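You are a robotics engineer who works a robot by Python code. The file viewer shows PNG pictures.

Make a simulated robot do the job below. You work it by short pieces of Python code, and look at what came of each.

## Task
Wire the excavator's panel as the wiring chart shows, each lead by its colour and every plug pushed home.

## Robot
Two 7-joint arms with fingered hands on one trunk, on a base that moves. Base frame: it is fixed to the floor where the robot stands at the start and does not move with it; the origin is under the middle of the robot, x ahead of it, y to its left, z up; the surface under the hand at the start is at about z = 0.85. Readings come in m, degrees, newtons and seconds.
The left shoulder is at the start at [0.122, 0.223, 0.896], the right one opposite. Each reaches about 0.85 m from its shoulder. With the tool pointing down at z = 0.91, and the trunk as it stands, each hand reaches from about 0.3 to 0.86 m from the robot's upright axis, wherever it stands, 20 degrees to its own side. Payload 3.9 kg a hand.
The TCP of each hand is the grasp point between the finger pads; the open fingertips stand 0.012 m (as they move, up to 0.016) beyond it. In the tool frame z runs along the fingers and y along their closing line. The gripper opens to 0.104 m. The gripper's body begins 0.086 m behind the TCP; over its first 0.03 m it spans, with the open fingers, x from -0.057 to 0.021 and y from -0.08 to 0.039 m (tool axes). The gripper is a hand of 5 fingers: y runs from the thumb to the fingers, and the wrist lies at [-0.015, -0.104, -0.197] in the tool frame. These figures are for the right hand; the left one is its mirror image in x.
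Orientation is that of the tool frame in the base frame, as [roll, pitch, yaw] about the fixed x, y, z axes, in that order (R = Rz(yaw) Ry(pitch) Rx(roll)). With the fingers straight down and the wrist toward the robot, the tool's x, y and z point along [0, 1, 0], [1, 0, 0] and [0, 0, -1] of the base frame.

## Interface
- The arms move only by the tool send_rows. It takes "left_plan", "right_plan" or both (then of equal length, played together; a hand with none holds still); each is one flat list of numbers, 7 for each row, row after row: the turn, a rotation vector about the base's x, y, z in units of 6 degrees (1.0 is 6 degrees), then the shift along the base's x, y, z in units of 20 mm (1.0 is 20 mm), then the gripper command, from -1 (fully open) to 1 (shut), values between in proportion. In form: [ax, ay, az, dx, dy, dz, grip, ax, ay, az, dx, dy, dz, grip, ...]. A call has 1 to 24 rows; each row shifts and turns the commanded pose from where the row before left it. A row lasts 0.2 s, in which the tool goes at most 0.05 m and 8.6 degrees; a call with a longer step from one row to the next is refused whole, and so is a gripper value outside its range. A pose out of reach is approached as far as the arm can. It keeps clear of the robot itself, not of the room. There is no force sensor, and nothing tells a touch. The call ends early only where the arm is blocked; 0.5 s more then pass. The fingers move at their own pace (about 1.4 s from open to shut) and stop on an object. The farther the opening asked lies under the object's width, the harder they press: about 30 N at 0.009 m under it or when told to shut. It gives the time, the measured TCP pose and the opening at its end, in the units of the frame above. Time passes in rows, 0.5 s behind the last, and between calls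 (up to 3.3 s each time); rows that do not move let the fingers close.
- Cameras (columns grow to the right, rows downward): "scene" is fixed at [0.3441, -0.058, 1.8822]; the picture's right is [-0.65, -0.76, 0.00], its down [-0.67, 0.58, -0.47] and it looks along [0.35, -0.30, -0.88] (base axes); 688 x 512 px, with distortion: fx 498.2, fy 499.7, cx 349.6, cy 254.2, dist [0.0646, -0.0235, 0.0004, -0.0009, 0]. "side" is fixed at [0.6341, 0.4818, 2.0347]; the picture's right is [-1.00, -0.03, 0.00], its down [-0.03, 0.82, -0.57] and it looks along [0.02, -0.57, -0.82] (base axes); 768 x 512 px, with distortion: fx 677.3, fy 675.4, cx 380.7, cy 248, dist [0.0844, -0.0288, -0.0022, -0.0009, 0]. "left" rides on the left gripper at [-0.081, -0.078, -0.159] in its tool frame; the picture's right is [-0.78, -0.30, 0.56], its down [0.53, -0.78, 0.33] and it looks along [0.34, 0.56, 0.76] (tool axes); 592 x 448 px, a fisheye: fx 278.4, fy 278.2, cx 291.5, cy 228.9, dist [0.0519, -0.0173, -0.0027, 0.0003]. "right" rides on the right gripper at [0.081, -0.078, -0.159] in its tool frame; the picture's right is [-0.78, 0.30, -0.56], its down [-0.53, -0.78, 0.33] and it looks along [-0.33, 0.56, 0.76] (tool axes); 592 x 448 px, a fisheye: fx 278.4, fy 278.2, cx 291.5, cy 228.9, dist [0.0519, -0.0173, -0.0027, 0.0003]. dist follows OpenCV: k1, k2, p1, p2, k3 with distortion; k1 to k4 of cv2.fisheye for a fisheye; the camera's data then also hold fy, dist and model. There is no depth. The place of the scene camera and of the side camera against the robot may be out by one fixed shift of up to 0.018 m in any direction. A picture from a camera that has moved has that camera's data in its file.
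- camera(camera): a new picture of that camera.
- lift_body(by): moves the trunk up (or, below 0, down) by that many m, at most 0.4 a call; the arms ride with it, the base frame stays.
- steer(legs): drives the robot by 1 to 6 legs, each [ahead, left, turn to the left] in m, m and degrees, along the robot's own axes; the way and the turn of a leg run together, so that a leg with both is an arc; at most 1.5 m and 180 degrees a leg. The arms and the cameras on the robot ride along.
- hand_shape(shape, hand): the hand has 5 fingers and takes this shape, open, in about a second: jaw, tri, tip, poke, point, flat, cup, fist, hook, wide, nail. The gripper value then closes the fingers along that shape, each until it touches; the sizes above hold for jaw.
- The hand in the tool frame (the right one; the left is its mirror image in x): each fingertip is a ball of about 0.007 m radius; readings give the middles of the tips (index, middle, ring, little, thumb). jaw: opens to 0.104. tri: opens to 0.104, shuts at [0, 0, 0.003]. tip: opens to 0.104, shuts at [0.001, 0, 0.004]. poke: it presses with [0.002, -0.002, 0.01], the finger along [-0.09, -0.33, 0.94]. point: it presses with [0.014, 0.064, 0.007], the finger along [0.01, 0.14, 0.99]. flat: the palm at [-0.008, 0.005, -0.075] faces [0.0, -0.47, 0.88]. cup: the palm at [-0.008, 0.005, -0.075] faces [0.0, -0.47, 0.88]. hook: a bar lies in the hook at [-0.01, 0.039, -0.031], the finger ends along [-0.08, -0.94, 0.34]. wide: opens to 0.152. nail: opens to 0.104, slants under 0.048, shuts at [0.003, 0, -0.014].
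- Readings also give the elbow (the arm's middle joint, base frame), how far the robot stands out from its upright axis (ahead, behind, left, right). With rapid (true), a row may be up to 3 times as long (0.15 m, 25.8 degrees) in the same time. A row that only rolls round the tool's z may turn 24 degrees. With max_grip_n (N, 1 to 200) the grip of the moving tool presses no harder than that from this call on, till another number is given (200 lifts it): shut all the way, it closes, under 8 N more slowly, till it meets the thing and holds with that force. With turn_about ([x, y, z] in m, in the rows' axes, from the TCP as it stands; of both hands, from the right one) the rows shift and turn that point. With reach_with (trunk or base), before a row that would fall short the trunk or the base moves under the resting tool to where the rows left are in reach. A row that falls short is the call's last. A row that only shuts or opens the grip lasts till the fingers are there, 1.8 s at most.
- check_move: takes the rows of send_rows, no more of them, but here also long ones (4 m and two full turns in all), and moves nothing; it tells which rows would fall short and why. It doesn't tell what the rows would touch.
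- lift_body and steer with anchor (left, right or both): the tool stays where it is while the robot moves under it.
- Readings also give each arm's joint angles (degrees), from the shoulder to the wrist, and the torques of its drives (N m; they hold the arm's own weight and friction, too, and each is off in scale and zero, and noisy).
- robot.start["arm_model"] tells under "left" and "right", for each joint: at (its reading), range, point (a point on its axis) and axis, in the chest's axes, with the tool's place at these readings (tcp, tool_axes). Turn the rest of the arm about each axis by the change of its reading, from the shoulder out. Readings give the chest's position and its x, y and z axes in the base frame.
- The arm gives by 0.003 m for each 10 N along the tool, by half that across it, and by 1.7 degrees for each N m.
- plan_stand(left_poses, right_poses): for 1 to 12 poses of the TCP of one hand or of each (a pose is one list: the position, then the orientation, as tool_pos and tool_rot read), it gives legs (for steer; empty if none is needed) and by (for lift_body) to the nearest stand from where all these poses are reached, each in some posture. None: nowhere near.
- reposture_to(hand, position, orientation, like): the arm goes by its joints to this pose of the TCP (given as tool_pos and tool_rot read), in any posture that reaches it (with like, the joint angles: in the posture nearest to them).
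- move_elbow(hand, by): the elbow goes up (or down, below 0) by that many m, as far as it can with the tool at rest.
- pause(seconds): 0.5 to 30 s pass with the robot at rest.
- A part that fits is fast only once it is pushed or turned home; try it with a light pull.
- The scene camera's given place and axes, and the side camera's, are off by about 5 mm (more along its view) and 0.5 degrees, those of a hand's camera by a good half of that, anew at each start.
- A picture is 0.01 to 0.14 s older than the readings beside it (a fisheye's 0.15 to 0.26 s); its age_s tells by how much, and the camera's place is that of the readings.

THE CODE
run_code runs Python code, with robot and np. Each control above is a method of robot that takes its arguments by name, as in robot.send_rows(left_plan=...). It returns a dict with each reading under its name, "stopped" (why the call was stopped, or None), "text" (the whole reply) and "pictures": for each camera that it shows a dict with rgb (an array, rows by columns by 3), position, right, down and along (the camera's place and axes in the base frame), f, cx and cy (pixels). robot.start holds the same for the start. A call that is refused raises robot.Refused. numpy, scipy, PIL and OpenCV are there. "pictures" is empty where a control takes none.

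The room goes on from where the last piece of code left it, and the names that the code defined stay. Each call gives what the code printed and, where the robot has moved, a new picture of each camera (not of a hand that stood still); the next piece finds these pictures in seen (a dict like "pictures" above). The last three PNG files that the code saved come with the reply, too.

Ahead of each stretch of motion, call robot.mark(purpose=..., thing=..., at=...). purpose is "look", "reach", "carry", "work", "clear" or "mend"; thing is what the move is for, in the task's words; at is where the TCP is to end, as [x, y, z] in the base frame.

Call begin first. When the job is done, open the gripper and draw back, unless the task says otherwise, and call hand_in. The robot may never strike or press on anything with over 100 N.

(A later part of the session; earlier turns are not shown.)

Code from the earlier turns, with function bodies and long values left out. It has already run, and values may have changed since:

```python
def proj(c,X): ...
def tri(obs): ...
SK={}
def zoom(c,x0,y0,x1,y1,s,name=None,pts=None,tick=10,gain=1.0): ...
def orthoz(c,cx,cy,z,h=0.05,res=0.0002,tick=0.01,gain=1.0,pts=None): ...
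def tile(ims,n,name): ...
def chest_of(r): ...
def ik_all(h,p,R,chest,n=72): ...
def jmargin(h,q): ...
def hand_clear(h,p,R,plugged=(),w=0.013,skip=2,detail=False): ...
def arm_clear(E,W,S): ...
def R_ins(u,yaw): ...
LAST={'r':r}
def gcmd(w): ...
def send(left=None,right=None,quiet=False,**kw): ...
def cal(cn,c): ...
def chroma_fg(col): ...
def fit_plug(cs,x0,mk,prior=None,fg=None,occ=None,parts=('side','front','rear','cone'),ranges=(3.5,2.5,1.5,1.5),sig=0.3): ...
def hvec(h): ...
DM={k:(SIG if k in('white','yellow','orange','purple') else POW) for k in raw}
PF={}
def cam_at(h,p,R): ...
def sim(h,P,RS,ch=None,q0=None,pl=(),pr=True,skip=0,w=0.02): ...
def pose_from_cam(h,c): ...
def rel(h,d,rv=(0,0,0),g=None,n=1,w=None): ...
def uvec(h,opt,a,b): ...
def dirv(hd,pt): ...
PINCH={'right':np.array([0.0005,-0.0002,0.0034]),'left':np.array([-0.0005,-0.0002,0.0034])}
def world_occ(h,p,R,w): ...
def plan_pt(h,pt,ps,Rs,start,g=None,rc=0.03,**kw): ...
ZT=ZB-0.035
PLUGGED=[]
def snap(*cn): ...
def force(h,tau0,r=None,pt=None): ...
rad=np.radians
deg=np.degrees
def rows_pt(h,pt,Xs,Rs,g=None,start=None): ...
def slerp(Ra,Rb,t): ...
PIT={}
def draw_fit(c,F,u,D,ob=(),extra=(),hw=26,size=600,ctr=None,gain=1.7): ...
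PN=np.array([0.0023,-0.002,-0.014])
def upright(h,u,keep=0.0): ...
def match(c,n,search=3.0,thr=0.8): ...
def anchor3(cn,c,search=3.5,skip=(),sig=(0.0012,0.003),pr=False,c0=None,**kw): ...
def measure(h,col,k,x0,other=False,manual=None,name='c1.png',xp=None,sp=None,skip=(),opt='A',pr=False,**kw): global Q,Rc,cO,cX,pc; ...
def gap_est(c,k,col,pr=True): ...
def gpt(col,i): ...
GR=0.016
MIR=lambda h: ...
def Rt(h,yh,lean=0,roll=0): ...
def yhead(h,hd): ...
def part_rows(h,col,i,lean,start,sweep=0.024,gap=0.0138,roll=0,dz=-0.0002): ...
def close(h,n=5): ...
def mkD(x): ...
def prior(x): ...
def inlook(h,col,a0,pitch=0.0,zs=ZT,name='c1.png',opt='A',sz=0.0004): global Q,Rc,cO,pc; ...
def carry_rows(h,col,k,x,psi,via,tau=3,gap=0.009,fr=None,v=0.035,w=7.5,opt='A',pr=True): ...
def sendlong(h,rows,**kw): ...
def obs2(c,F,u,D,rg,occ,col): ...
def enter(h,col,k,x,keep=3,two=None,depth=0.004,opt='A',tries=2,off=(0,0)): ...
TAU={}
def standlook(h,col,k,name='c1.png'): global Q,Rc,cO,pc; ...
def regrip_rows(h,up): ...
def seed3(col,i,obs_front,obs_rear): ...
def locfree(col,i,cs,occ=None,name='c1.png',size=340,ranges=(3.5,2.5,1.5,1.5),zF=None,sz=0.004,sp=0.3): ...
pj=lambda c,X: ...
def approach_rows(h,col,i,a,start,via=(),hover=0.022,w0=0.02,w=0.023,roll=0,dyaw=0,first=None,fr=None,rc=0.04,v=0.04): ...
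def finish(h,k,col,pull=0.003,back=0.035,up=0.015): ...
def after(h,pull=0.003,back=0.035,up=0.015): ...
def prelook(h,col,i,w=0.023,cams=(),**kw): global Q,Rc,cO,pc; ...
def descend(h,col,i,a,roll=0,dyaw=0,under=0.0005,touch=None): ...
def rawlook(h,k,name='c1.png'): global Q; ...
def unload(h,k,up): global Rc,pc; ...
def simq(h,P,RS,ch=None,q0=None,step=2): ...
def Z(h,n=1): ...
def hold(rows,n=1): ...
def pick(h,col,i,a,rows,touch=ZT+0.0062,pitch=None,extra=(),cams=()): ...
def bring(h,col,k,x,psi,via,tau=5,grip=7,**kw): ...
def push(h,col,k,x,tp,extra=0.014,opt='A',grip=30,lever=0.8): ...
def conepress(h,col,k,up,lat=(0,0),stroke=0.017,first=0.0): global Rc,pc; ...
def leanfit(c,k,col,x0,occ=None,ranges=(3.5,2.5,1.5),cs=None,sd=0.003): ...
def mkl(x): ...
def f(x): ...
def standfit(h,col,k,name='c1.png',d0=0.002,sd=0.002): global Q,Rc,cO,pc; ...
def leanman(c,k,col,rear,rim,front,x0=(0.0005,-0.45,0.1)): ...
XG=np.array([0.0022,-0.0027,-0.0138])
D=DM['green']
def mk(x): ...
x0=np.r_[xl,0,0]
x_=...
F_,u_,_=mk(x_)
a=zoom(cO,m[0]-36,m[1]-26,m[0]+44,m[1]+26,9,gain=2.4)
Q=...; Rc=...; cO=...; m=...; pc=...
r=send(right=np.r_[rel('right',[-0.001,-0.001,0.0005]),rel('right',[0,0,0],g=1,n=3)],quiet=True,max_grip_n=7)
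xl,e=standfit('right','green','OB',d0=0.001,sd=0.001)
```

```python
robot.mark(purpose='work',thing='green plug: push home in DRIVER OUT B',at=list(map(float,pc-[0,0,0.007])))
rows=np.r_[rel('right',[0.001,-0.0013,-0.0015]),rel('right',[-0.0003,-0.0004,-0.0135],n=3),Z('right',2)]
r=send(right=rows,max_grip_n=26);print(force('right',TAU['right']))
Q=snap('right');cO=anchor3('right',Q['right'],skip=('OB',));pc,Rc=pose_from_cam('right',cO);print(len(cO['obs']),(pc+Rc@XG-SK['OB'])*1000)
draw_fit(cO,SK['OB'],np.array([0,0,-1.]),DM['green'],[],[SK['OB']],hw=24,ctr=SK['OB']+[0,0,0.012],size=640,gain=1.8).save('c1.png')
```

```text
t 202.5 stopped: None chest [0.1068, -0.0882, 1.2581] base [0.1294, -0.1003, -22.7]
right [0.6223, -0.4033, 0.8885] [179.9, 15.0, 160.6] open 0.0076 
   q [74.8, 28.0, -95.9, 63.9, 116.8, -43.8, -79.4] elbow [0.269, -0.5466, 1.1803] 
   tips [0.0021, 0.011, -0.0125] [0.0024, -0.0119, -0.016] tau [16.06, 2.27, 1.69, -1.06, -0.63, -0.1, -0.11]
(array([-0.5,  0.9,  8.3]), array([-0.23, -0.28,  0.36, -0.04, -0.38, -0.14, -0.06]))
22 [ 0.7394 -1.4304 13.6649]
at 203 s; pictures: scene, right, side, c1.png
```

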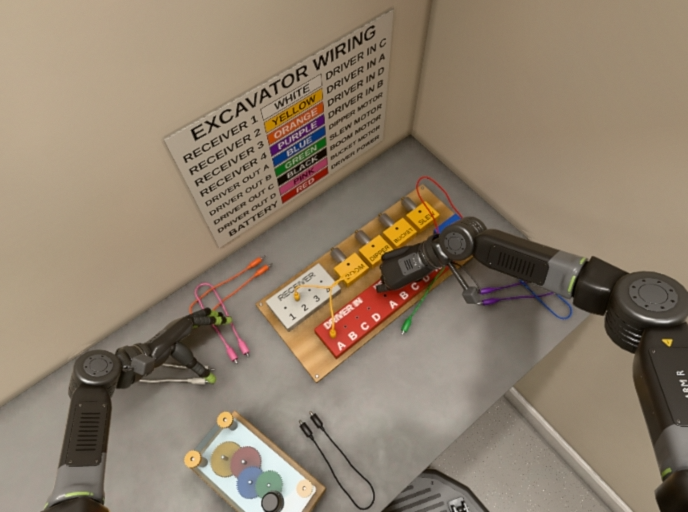

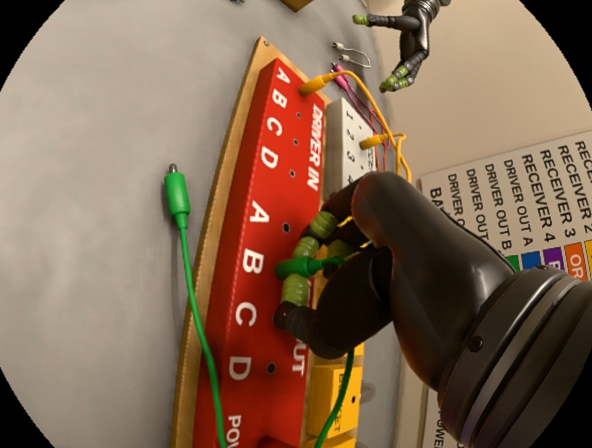

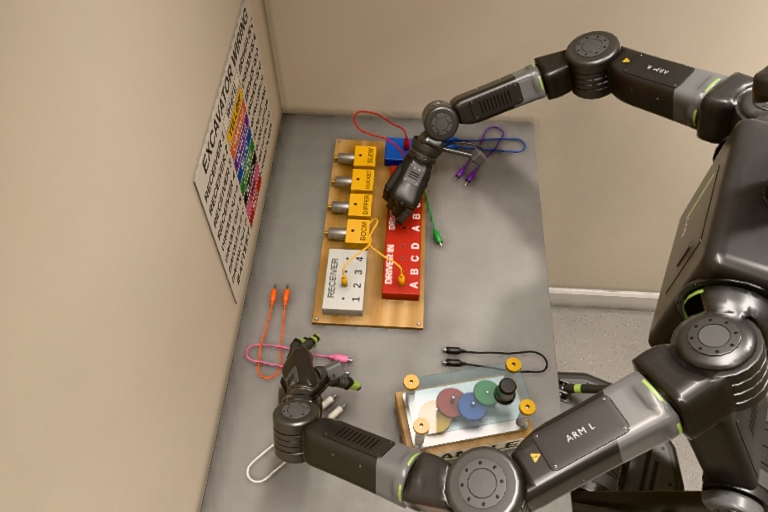

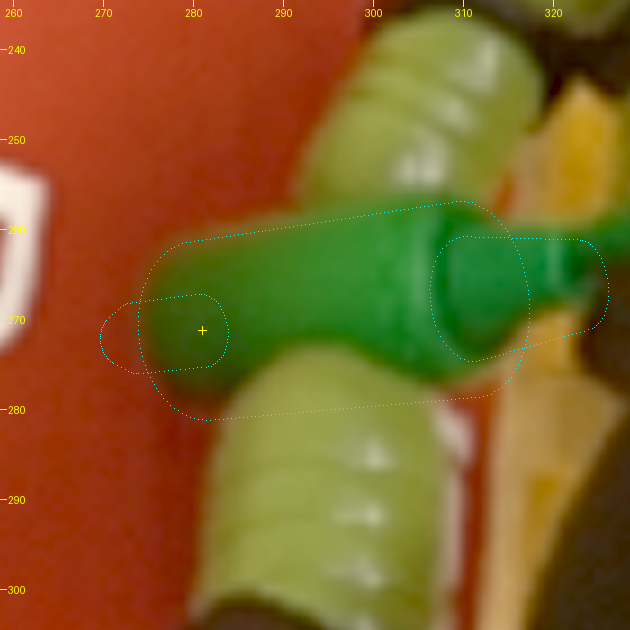

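```python
r=send(right=np.r_[rel('right',[0,0,-0.005]),Z('right')],quiet=True);print('press',force('right',TAU['right'])[0])
PLUGGED.append('OB');unload('right','OB',0.0105)
r=send(right=rel('right',[0,0,0.0035]),max_grip_n=9,quiet=True);print('pull',force('right',TAU['right'])[0])
robot.mark(purpose='clear',thing='green plug in DRIVER OUT B',at=list(map(float,pc+[-0.012,0.005,0.06])))
g=gcmd(0.024);r=send(right=np.r_[rel('right',[0,0,0],g=g),rel('right',[-0.012,0.008,0.06],g=g,n=4,w=[.5,1,1,1])])
Q=snap('right','side','scene');cO=anchor3('right',Q['right'],skip=('OB',));pc,Rc=pose_from_cam('right',cO);cD=cal('side',Q['side']);cS=cal('scene',Q['scene']);gap_est(cO,'OB','green')
a=draw_fit(cO,SK['OB'],np.array([0,0,-1.]),DM['green'],[],[SK['OB']],hw=24,ctr=SK['OB']+[0,0,0.012],size=480,gain=1.6)
tile([a,orthoz(cD,0.55,-0.36,ZT+0.008,0.06,0.00025)],2,'c1.png')
```

```text
press [-0.6  1.1 14.8]
unloaded [2.6 1.9 0.1] pinch height 15.6
pull [ 3.1  2.1 -4.6]
t 206.7 stopped: None chest [0.1081, -0.0886, 1.2564] base [0.1294, -0.1003, -22.7]
right [0.6104, -0.3969, 0.952] [-179.9, 15.1, 160.7] open 0.0247 
   q [83.5, 32.9, -99.2, 75.4, 115.6, -44.5, -69.7] elbow [0.2524, -0.5679, 1.2208] 
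   tips [0.0027, 0.0201, -0.0142] [0.0016, -0.0198, -0.0152] tau [20.11, -0.04, 5.3, -0.57, 0.71, 0.46, -0.07]
edges at [(np.float64(-0.2), 20), (np.float64(7.1), 10), (np.float64(-2.5), 10)]
at 207 s; pictures: scene, right, side, c1.png
```

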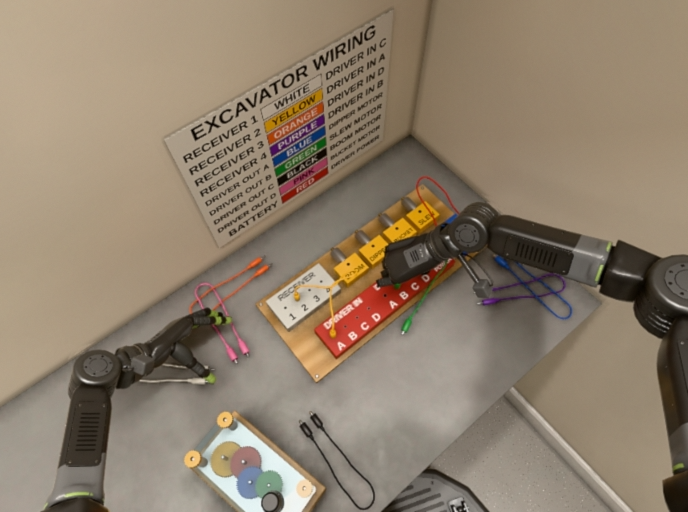

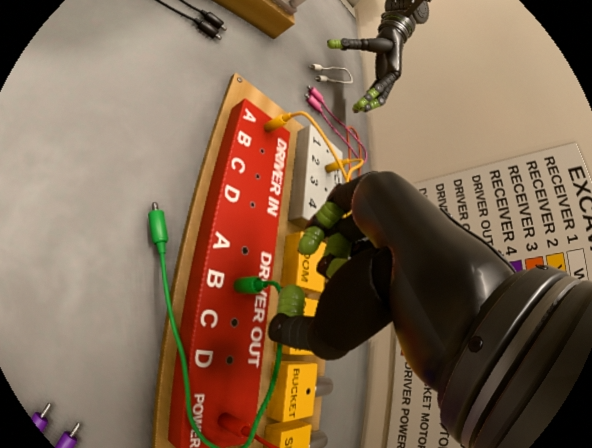

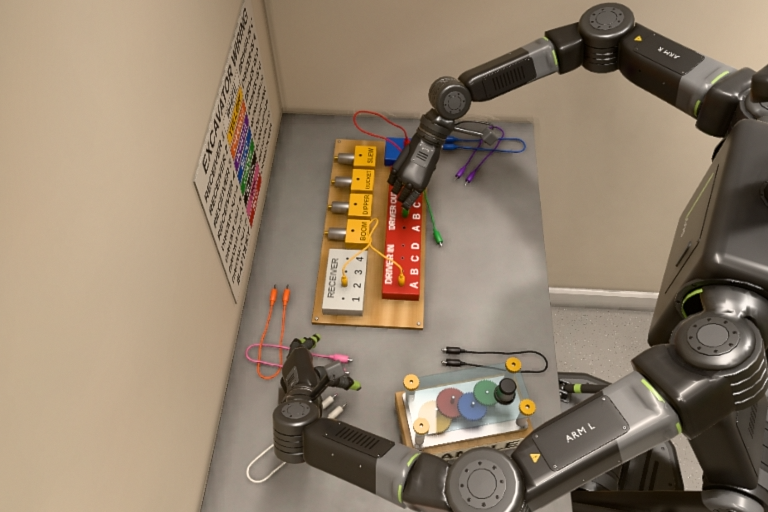

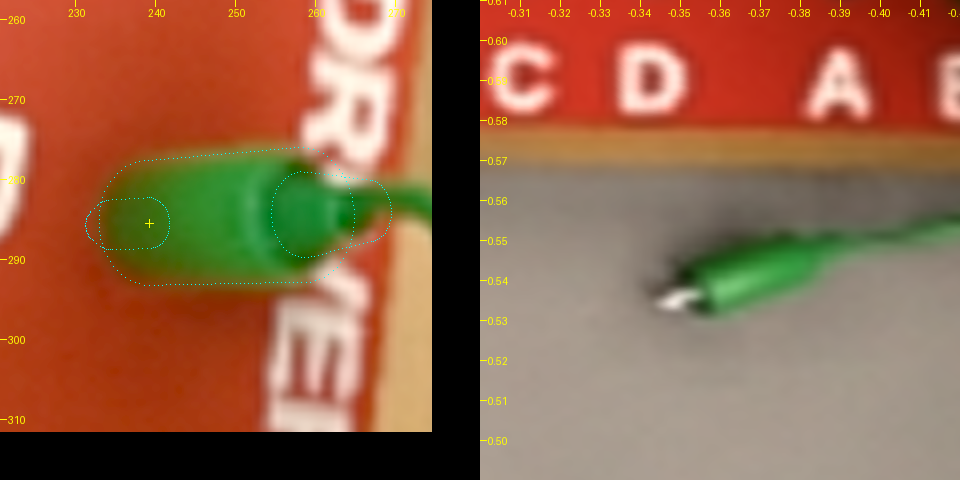

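```python
seed3('green',1,[(cO,(156,211)),(cD,pj(cD,[0.537,-0.354,ZT+0.008]))],[(cO,(159.5,240)),(cD,pj(cD,[0.546,-0.381,ZT+0.008]))])
locfree('green',1,[cO,cD,cS]);G=gpt('green',1);print(G);hd=PF['green',1][1]
for a in(30,36):
  for ro in(0,5,9):
    for dy in(0,8):
        R=Rt('right',yhead('right',hd)+dy,a+deg(PIT['green',1]),ro);p_=G-R@PN-R[:,1]*0.002;print(a,ro,dy,hand_clear('right',p_,R,PLUGGED,0.018,2,True))
```

```text
[ 0.5369 -0.3547  0.8583] 109.8965170116616 -7.983358929205608 0.025802064449606196
green 1 [ 0.5371 -0.3555  0.857 ] [111.7  -5.9] moved [ 0.1 -0.8 -1.2] [46, 47, 47] rms 0.41 pin over table 2.5
[ 0.543  -0.3703  0.8587]
30 0 0 {'table': (4.0, 6), 'board': (-3.8, 2), 'blocks': (-9.8, 13), 'plugs': (20.3, 13)}
30 0 8 {'table': (4.0, 6), 'board': (-3.8, 2), 'blocks': (-15.1, 16), 'plugs': (16.5, 16)}
30 5 0 {'table': (1.0, 6), 'board': (-1.3, 2), 'blocks': (-7.6, 13), 'plugs': (22.4, 13)}
30 5 8 {'table': (1.0, 6), 'board': (-1.3, 2), 'blocks': (-12.5, 16), 'plugs': (19.3, 13)}
30 9 0 {'table': (-1.4, 6), 'board': (0.7, 2), 'blocks': (-5.8, 13), 'plugs': (24.2, 13)}
30 9 8 {'table': (-1.4, 6), 'board': (0.7, 2), 'blocks': (-10.3, 16), 'plugs': (20.6, 13)}
36 0 0 {'table': (3.5, 6), 'board': (-4.1, 2), 'blocks': (-10.7, 19), 'plugs': (19.7, 13)}
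36 0 8 {'table': (3.5, 6), 'board': (-4.1, 2), 'blocks': (-15.8, 16), 'plugs': (16.3, 16)}
36 5 0 {'table': (0.7, 6), 'board': (-1.7, 2), 'blocks': (-8.2, 13), 'plugs': (21.8, 13)}
36 5 8 {'table': (0.7, 6), 'board': (-2.4, 17), 'blocks': (-13.3, 16), 'plugs': (18.3, 13)}
36 9 0 {'table': (-1.6, 6), 'board': (0.1, 2), 'blocks': (-6.4, 13), 'plugs': (23.6, 13)}
36 9 8 {'table': (-1.6, 6), 'board': (-1.8, 17), 'blocks': (-11.1, 16), 'plugs': (19.6, 13)}
at 207 s; pictures: c1.png
```

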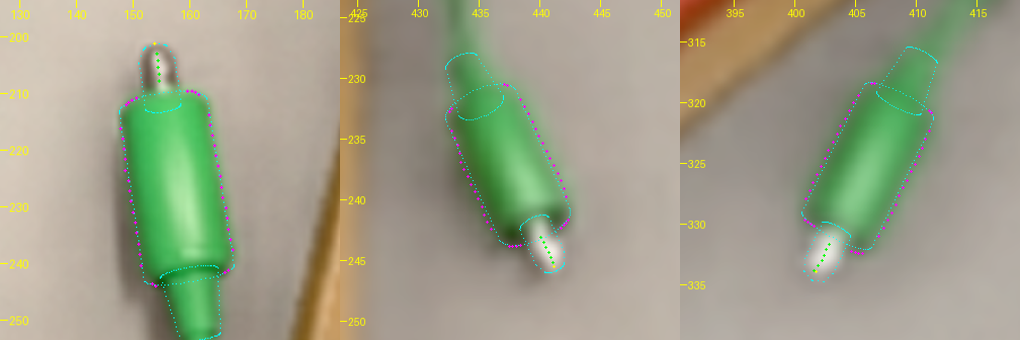

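```python
IXU={'right':np.array([-0.0003,0.0445,0.0044]),'left':np.array([0.0,0.0455,0.004])}
def sweep_rows(h,col,i,a,start,via=(),at=0.018,dist=0.027,dirn=None,w0=None,zt=None,dh=0,side=1):
    """upright index beside the plug, draw the plug toward the thumb, then hover over it with the nails narrowed"""
    F,hd=PF[col,i];p=PIT.get((col,i),0);C=F-dirv(hd,p)*at;yv=hvec(rad(yhead(h,hd)));sw=-yv if dirn is None else hvec(rad(dirn));ix=IXU[h];pn=PINCH[h]
    R=Rt(h,yhead(h,hd),a+deg(p));S0=C+yv*(DM[col]['R']+0.0085);S0[2]=zt or max(ZT+0.0095,C[2]+0.002)
    pts=[np.array(v,float) for v in via]+[S0+[0,0,0.06],S0+[0,0,0.014]];X=start[0]+start[1]@ix
    d=np.cumsum(np.linalg.norm(np.diff([X]+pts[:-1],axis=0),axis=1));fr=list(d/d[-1]*0.95)+[1]
    r0,P0,R0=plan_pt(h,ix,pts,[slerp(start[1],R,f) for f in fr],start,rc=0.03,e0=0.8,e1=1.5,g=gcmd(0.078))
    if w0: n=len(r0);r0[:,6]=np.interp(np.arange(n),[0,n*0.2,n*0.6],[gcmd(w0),gcmd(w0),gcmd(0.078)])
    r1,P1,R1=rows_pt(h,ix,[S0+[0,0,0.004],S0,S0+sw*dist*.3,S0+sw*dist*.7,S0+sw*dist],[R]*5,start=(P0[-1],R),g=gcmd(0.078))
    PF[col,i]=(F+sw*(dist-0.0015),hd+rad(dh));G=gpt(col,i);X=P1[-1]+R@pn;T=G+[0,0,0.017];R2=Rt(h,yhead(h,PF[col,i][1]),a+deg(p))
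    r2,P2,RS2=rows_pt(h,pn,[X+(T-X)*a_+[0,0,z] for a_,z in((.15,.006),(.45,.01),(.75,.009),(1,.003),(1,0))],list(slerp(R,R2,[.2,.5,.8,1,1])),start=(P1[-1],R),g=[gcmd(w) for w in(0.078,0.062,0.044,0.026,0.023)])
    P=list(P0)+P1+P2;RS=list(R0)+R1+RS2;sim(h,P,RS,pl=PLUGGED,skip=10)
    return np.r_[r0,r1,hold(r2)],P,RS
rows,P,RS=sweep_rows('right','green',1,29,(pc,Rc),dirn=192)
robot.mark(purpose='reach',thing='green lead, second plug (draw it off the board edge)',at=list(map(float,P[-1])))
r=sendlong('right',rows,max_grip_n=20)
ims=prelook('right','green',1,cams=('side',),sz=0.0006,sp=0.1,ranges=(7,5,3,1.5));tile(ims,2,'c1.png')
```

```text
right 20 rows; joint margin [47 46 46 45 45 44 44 43 43 43 43 44 43 43 42 42 43 44 44 44] 
 arm [96 90 85 80 75 70 66 63 64 67 69 70 66 62 58 59 63 67 73 73] 
 hand [51 49 49 50 48 46 46 47 35 24 18 16 24 32 32 38 32 24 15 14] 
 q end [  72.   42. -103.   85.  113.  -29.  -15.]
t 211.4 stopped: None chest [0.1078, -0.0888, 1.2565] base [0.1294, -0.1003, -22.7]
right [0.5188, -0.3711, 0.8642] [-179.9, -23.2, 111.7] open 0.0264 
   q [77.0, 41.0, -110.5, 85.7, 119.7, -25.2, -17.8] elbow [0.2083, -0.593, 1.1926] 
   tips [0.0019, 0.0191, -0.0142] [0.0026, -0.0216, -0.015] tau [17.84, 1.37, 4.87, 0.21, 0.41, 0.64, -0.05]
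26 marks; nudge [-1.  -0.2 -2.  -0.8  0.1 -0.1] sd [0.1 0.2 0.2]
green 1 [ 0.5189 -0.3578  0.8571] [112.3   0.9] moved [6.8 3.  0.1] [38, 40] rms 0.48 pin over table 3.4
at 211 s; pictures: scene, right, side, c1.png
```

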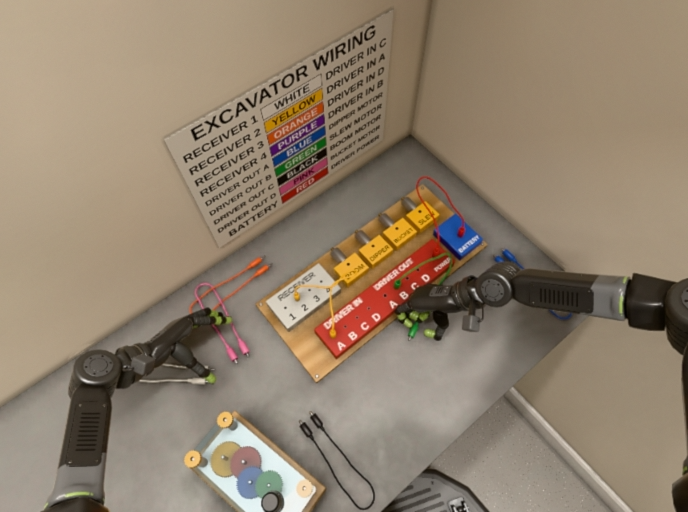

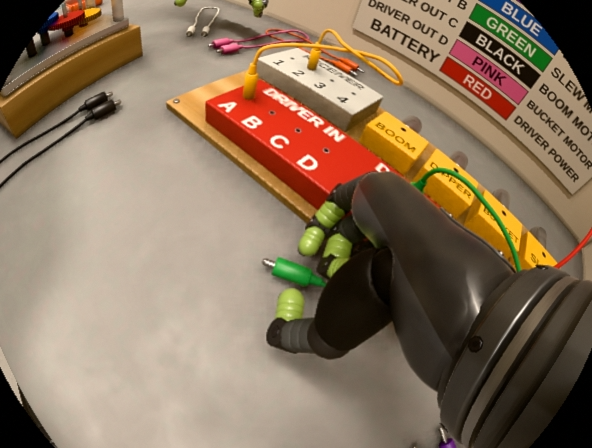

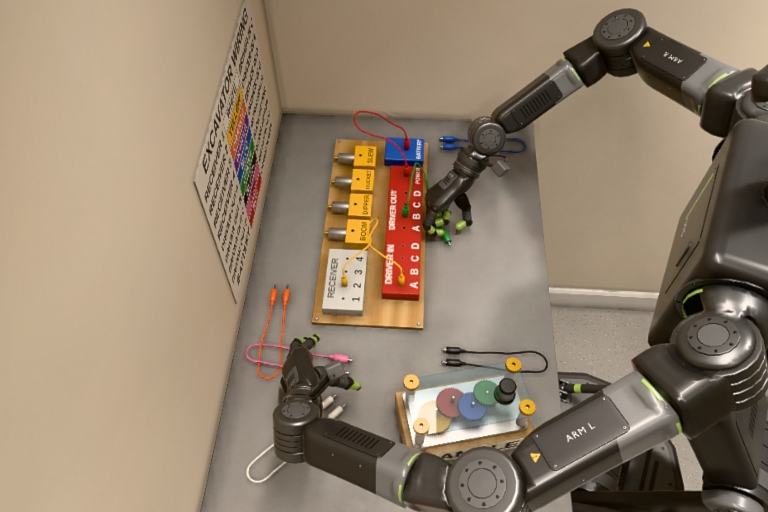

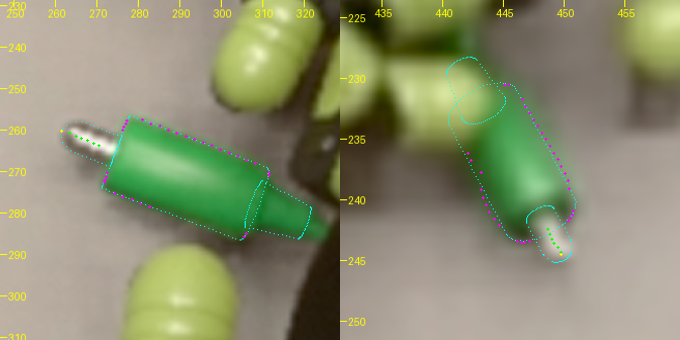

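```python
PIT['green',1]=0;G=gpt('green',1);hd=PF['green',1][1]
for a,dy,ro in((28,0,0),(28,-4,2),(26,-4,2)):
    R=Rt('right',yhead('right',hd)+dy,a,ro);print(a,dy,ro,hand_clear('right',G-R@PN,R,PLUGGED,0.022,2,True))
for a_,b_ in(((354,117),(418,182)),((385,150),(430,222)),((385,122),(449,203))): print(tri([(cD,a_),(cS,b_)]))
tile([zoom(cD,340,95,440,200,6,gain=1.2),zoom(cS,385,165,485,270,6,gain=1.2)],2,'c1.png')
```

```text
28 0 0 {'table': (2.1, 6), 'board': (0.0, 13), 'blocks': (-4.6, 3)}
28 -4 2 {'table': (0.9, 6), 'board': (1.4, 2), 'blocks': (-3.9, 3)}
26 -4 2 {'table': (1.1, 6), 'board': (1.5, 2), 'blocks': (-3.4, 3)}
(array([ 0.7249, -0.554 ,  1.02  ]), [array([1. , 1.3]), array([-0. , -1.7])])
(array([ 0.662 , -0.5426,  0.9401]), [array([-0.5, -0.6]), array([0. , 0.8])])
(array([ 0.6616, -0.5931,  0.9715]), [array([0.5, 0.6]), array([-0. , -0.8])])
at 211 s; pictures: c1.png
```

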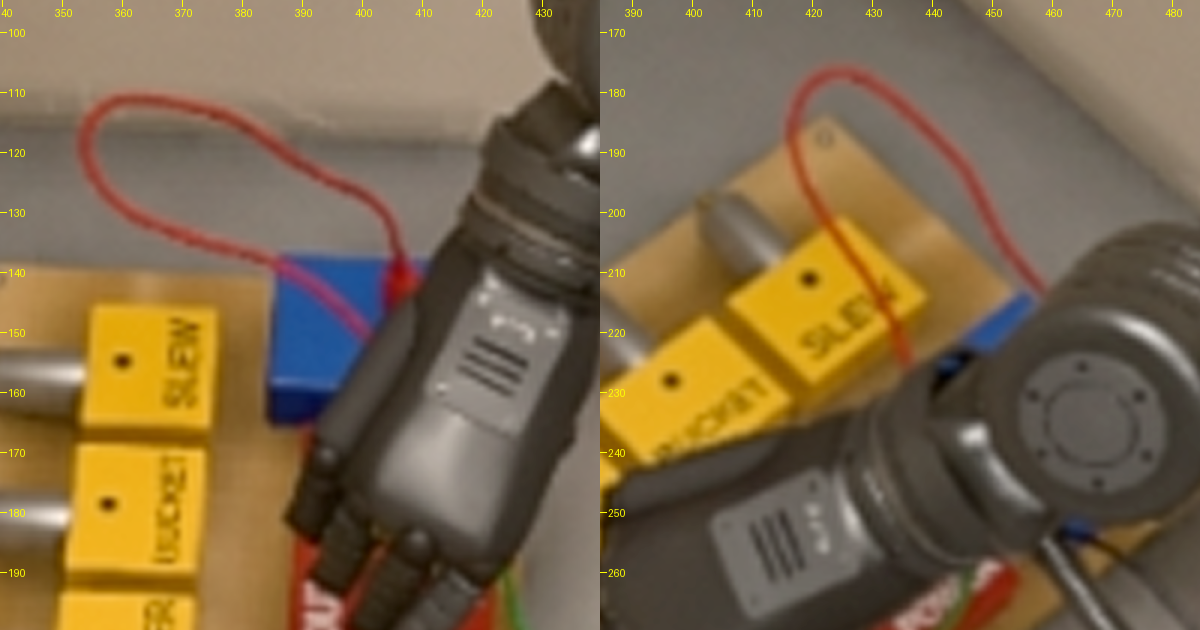

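```python
import inspect
from PIL import Image
Q=snap('scene','side','left','right')
ims=[Image.fromarray(Q[c]['rgb']) for c in Q]
a=ims[1].crop((200,40,640,440)).resize((1100,1000),Image.LANCZOS);a.save('c1.png')
ims[3].resize((1184,896),Image.LANCZOS).save('c2.png')
ims[0].crop((150,30,600,400)).resize((1125,925),Image.LANCZOS).save('c3.png')
```

```text
at 211 s; pictures: c1.png, c2.png, c3.png
```

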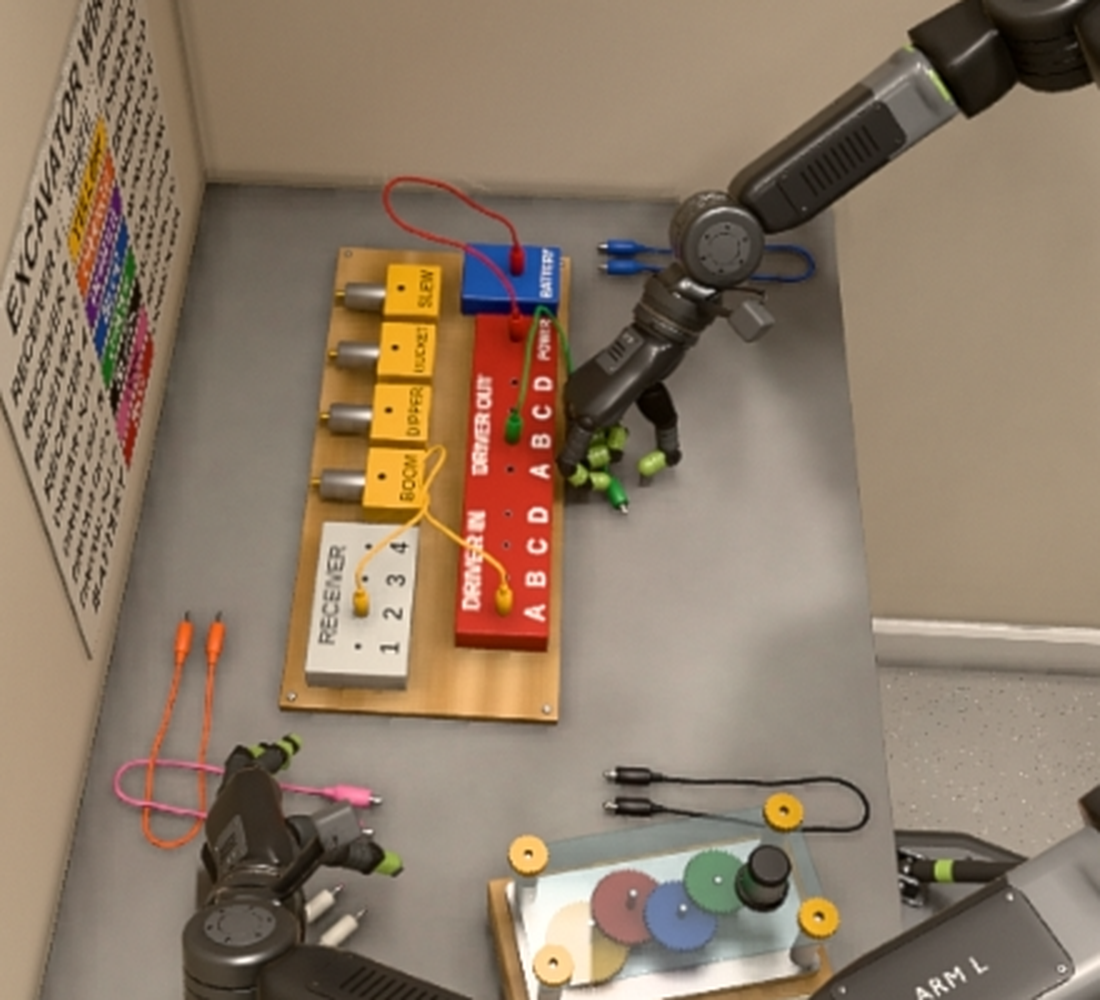

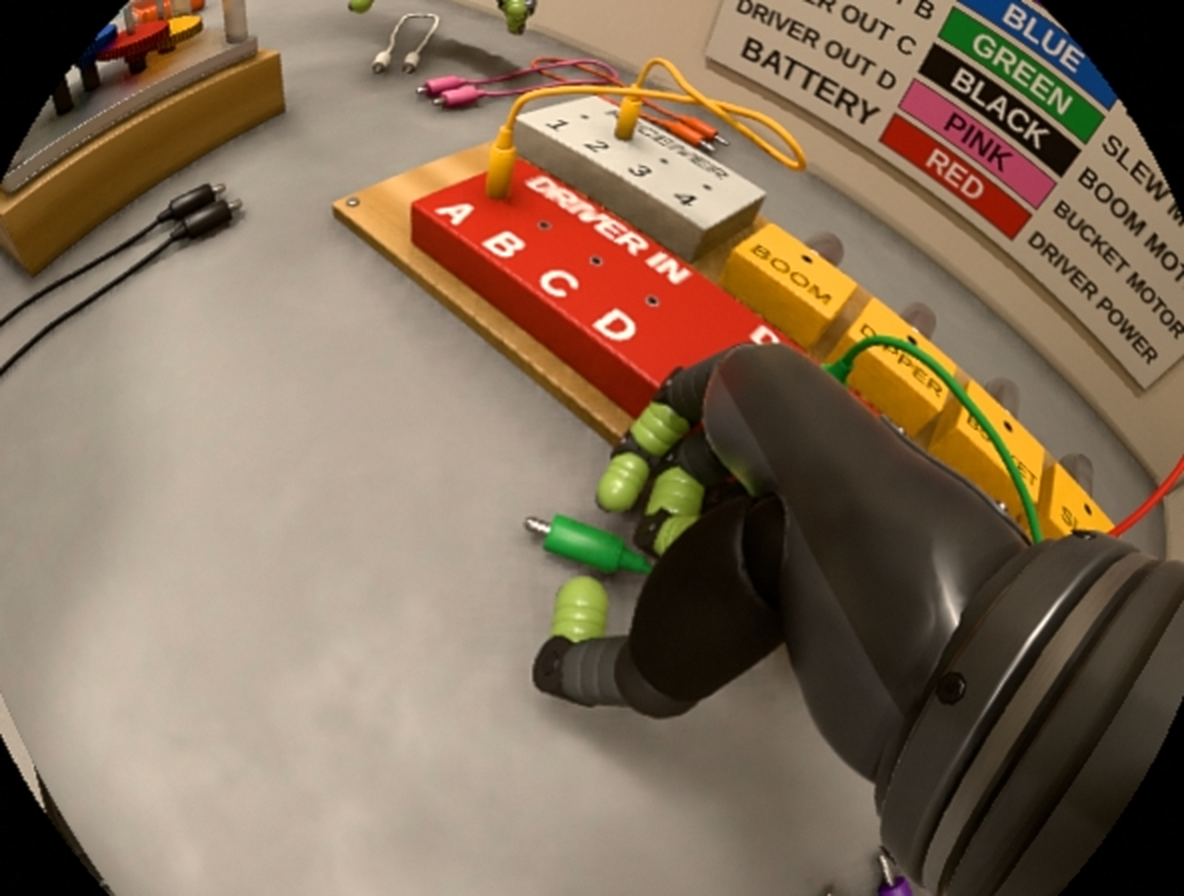

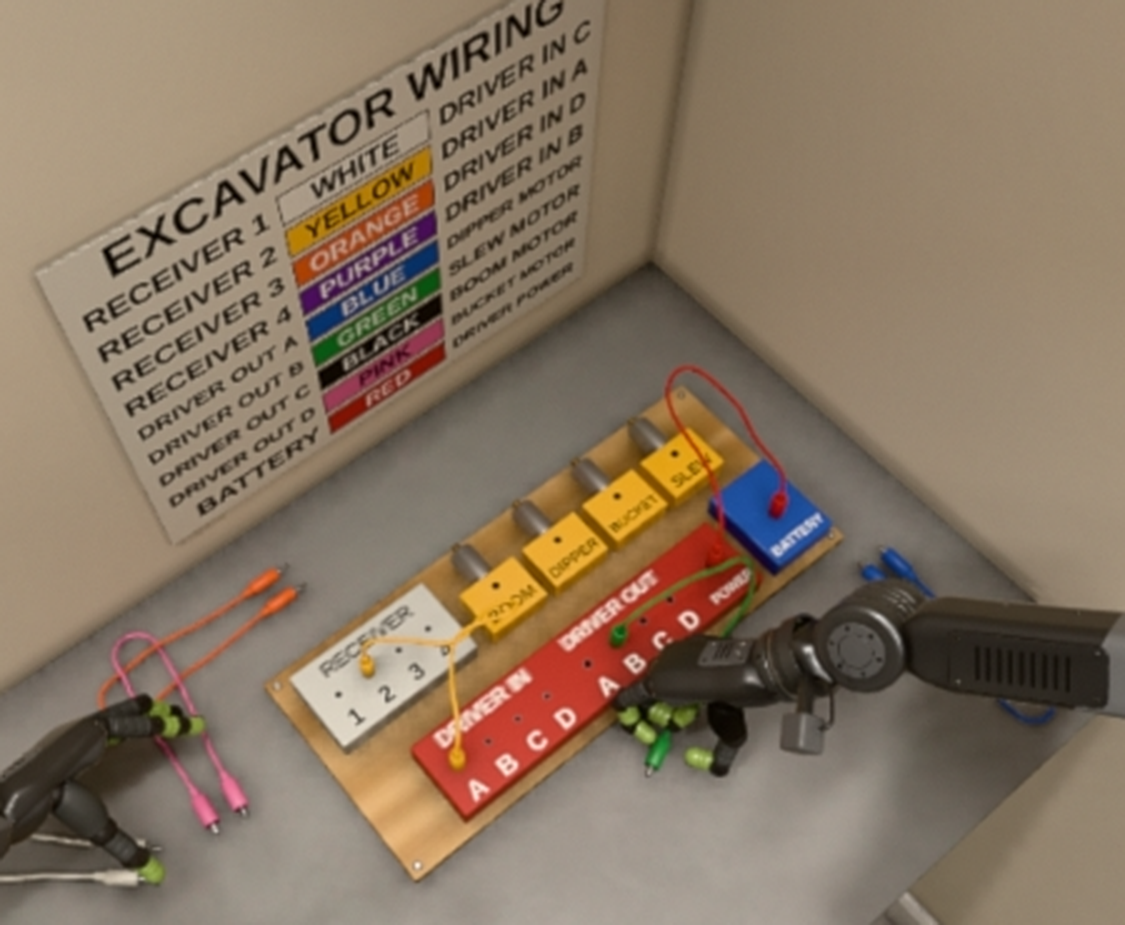

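```python
h='right'
def scan(h,k,col,acmd,psis,ch=None,pl=None,opt='A'):
    ch=ch or chest_of(LAST['r']);pl=PLUGGED if pl is None else pl
    for psi in psis:
        R=R_ins(uvec(h,opt,rad(acmd),0),psi);p=SK[k]+[0,0,GR]-R@PINCH[h]
        o=ik_all(h,p,R,ch,120)
        if o is None: print(psi,'none');continue
        qq,E,W,S=o;m=jmargin(h,qq);c=arm_clear(E,W,S)*1000;out=[]
        for sgn in(-1,1):
            sc=np.where(np.sign(qq[:,5])==sgn,np.minimum(m,c/2),-999);i=np.argmax(sc);out.append('%s m%.0f c%.0f'%(np.round(deg(qq[i])).astype(int),m[i],c[i]) if sc[i]>-999 else '-')
        print(psi,out,hand_clear(h,p,R,[q for q in pl if q!=k],0.012,2,True),'cam',np.round(cam_at(h,p,R)['position'],3))
scan('right','SLEW','green',45,range(-45,91,15))
```

```text
-45 none
-30 none
-15 none
0 ['[  75    7 -110   32   36  -41   29] m30 c140', '[  78    6 -122   32 -135   39 -147] m25 c143'] {'blocks': (12.4, 6), 'plugs': (10.4, 32)} cam [ 0.64  -0.42   0.949]
15 ['[ 70  17 -91  43  26 -33  12] m40 c142', '[  81   13 -125   43 -142   27 -147] m22 c152'] {'blocks': (12.4, 6), 'plugs': (20.3, 32)} cam [ 0.603 -0.445  0.949]
30 ['[  74   21 -103   45   44  -17   -3] m43 c150', '[  60   20  -64   45 -143   27  149] m21 c140'] {'blocks': (12.4, 6)} cam [ 0.573 -0.48   0.949]
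45 ['[  75   23 -105   40  124  -11  -90] m38 c133', '[  76   22 -108   40  -49   11   87] m38 c133'] {'blocks': (12.4, 6)} cam [ 0.554 -0.521  0.949]
60 ['[  70   18  -88   22  143  -34 -132] m20 c109', '[  77   16 -125   22    9   32   35] m20 c109'] {'blocks': (12.4, 6)} cam [ 0.546 -0.565  0.949]
75 none
90 none
at 211 s; pictures: none, as the robot has not moved
```

```python
def descend(h,col,i,a,roll=0,dyaw=0,under=0.0005,touch=None,shift=0.0,go=True):
    G=gpt(col,i);hd=PF[col,i][1];p=PIT.get((col,i),0);R=Rt(h,yhead(h,hd)+dyaw,a+deg(p),roll);pn=PINCH[h];X=pc+Rc@pn
    T=G-dirv(hd,p+np.pi/2)*under
    if touch is not None: T[2]=touch
    yv=-hvec(rad(yhead(h,hd)));s1=np.clip(shift,-0.0038,0.0038);T1=T+yv*s1
    Xs=[X+(T1-X)*[a_,a_,b_]+yv*(shift-s1)*c_ for a_,b_,c_ in((.8,.25,0),(1,.62,0),(1,.9,.5),(1,1,1))]
    rows,P,RS=rows_pt(h,pn,Xs,list(slerp(Rc,R,[.6,1,1,1])),start=(pc,Rc))
    if not go:
        for p_,R_ in zip(P,RS): print(hand_clear(h,p_,R_,PLUGGED,0.023,2,True))
        return
    robot.mark(purpose='reach',thing='%s plug'%col,at=list(map(float,P[-1])));send(**{h:rows},quiet=True);return close(h)
col='green'
descend(h,col,1,27,roll=1,touch=ZT+0.0062,shift=0.0065,go=False)
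w=descend(h,col,1,27,roll=1,touch=ZT+0.0062,shift=0.0065)
if w>0.0045: x,im=inlook(h,col,27,sz=0.0005)
```

```text
{'table': (16.4, 6), 'board': (13.7, 2), 'blocks': (9.0, 3)}
{'table': (9.0, 6), 'board': (8.2, 2), 'blocks': (3.0, 3)}
{'table': (3.7, 6), 'board': (5.6, 13), 'blocks': (1.2, 3)}
{'table': (1.8, 6), 'board': (5.1, 13), 'blocks': (2.0, 3)}
closed: opening 0.009 tips [0.0036, 0.0104, -0.013] [0.0029, -0.0142, -0.0141]
in hand [  2.25  -2.56 -14.68] [26.6 -8. ] 36 rms 0.64 pinch z 5.6
at 214 s; pictures: scene, right, side, c1.png
```

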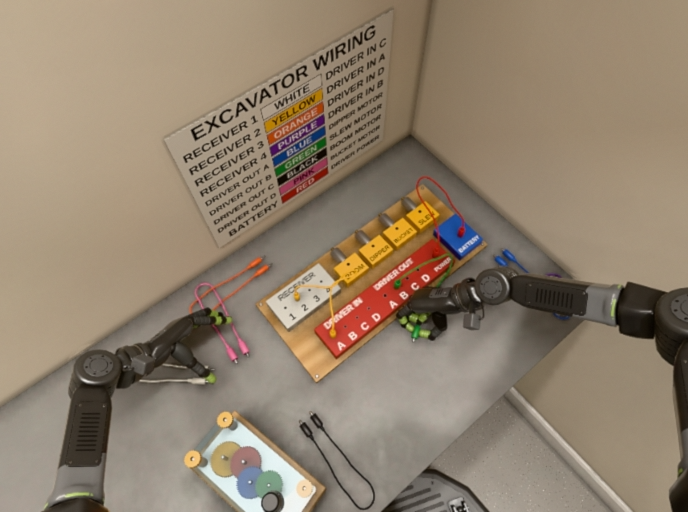

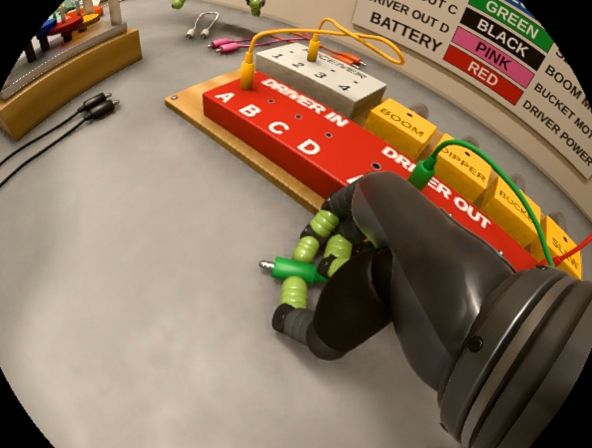

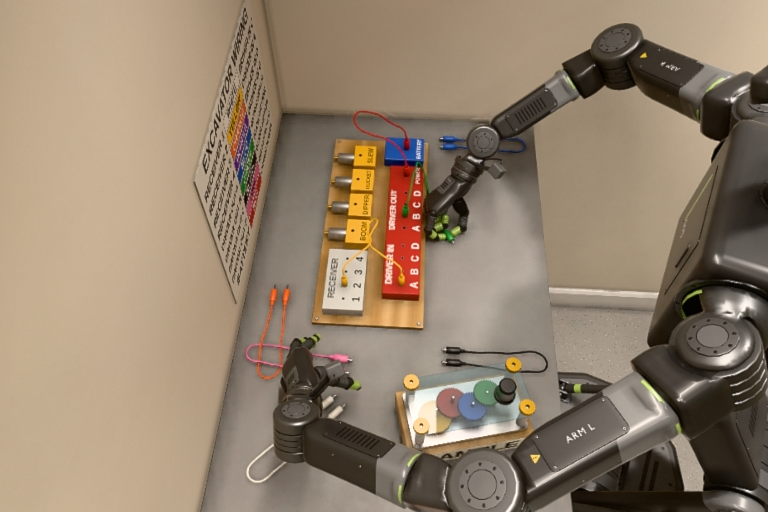

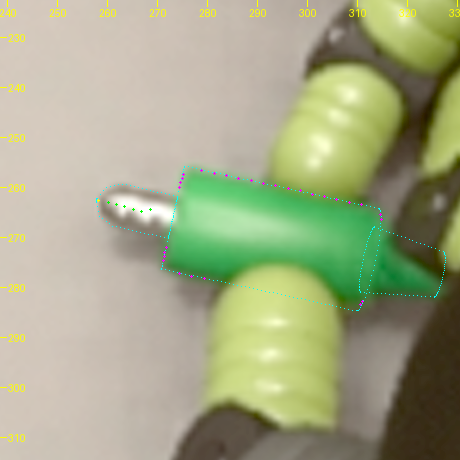

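```python
k='SLEW';x0=x.copy();x0[:3]=[0.0022,-0.003,-0.0138];x0[4]=rad(-4)
rows,P,RS=carry_rows(h,col,k,x0,20,[(0.535,-0.385,0.97),(0.63,-0.43,1.0),(0.70,-0.49,0.965)],tau=18)
simq(h,P,RS)
```

```text
right 17 rows; joint margin [34 35 36 36 24 18 17 16 14 13 14 15 14 17 19 20 20] 
 arm [ 80  77  75  71  72  80  92 106 122 136 145 153 156 153 156 162 164] 
 hand [ 2  8 13 24 45 59 59 60 69 77 67 62 68 67 50 33 27] 
 q end [  84.   17. -127.   47.   29.  -21.   42.]
0 [  72   40 -107   80  130  -28  -29] m 34 dq 2
2 [  75   41 -107   83  128  -29  -25] m 36 dq 2
4 [  93   41 -123   94  111  -20   -4] m 24 dq 15
6 [ 106   35 -130   95   90  -20   20] m 17 dq 6
8 [ 107   27 -133   86   82  -22   24] m 14 dq 5
10 [ 102   21 -133   73   70  -22   28] m 14 dq 7
12 [  96   18 -133   62   54  -22   33] m 14 dq 9
14 [  88   18 -128   51   35  -22   38] m 19 dq 8
16 [  84   17 -127   47   29  -21   42] m 20 dq 2
at 214 s; pictures: none, as the robot has not moved
```

```python
robot.mark(purpose='carry',thing='green plug to SLEW MOTOR',at=list(map(float,P[-1])))
r=sendlong(h,hold(rows),max_grip_n=7)
x,F,u=measure(h,col,k,x0.copy(),xp=x0.copy(),sp=(0.001,0.0005,0.0006,0.15,0.06))
```

```text
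t 218.0 stopped: None chest [0.1091, -0.0882, 1.2546] base [0.1294, -0.1003, -22.7]
right [0.729, -0.5922, 0.915] [174.4, 45.2, 106.1] open 0.0072 
   q [82.1, 19.6, -119.6, 50.0, 27.0, -23.4, 36.8] elbow [0.3073, -0.515, 1.2] 
   tips [0.0042, 0.0093, -0.0125] [0.0029, -0.0142, -0.0141] tau [23.14, 1.29, 3.47, -3.28, -0.48, -0.06, -0.02]
0 marks; nudge [0. 0. 0. 0. 0. 0.] sd [1000. 1000. 1000.]
pinch [  2.24  -2.68 -14.07] a,b [30.1 -2.2] tip [24.72 -3.66 -1.03] [35] rms 0.58
tip-socket mm [ 0.96 -0.38 11.03] axis [-0.059  0.249 -0.967]
at 218 s; pictures: scene, right, side, c1.png
```

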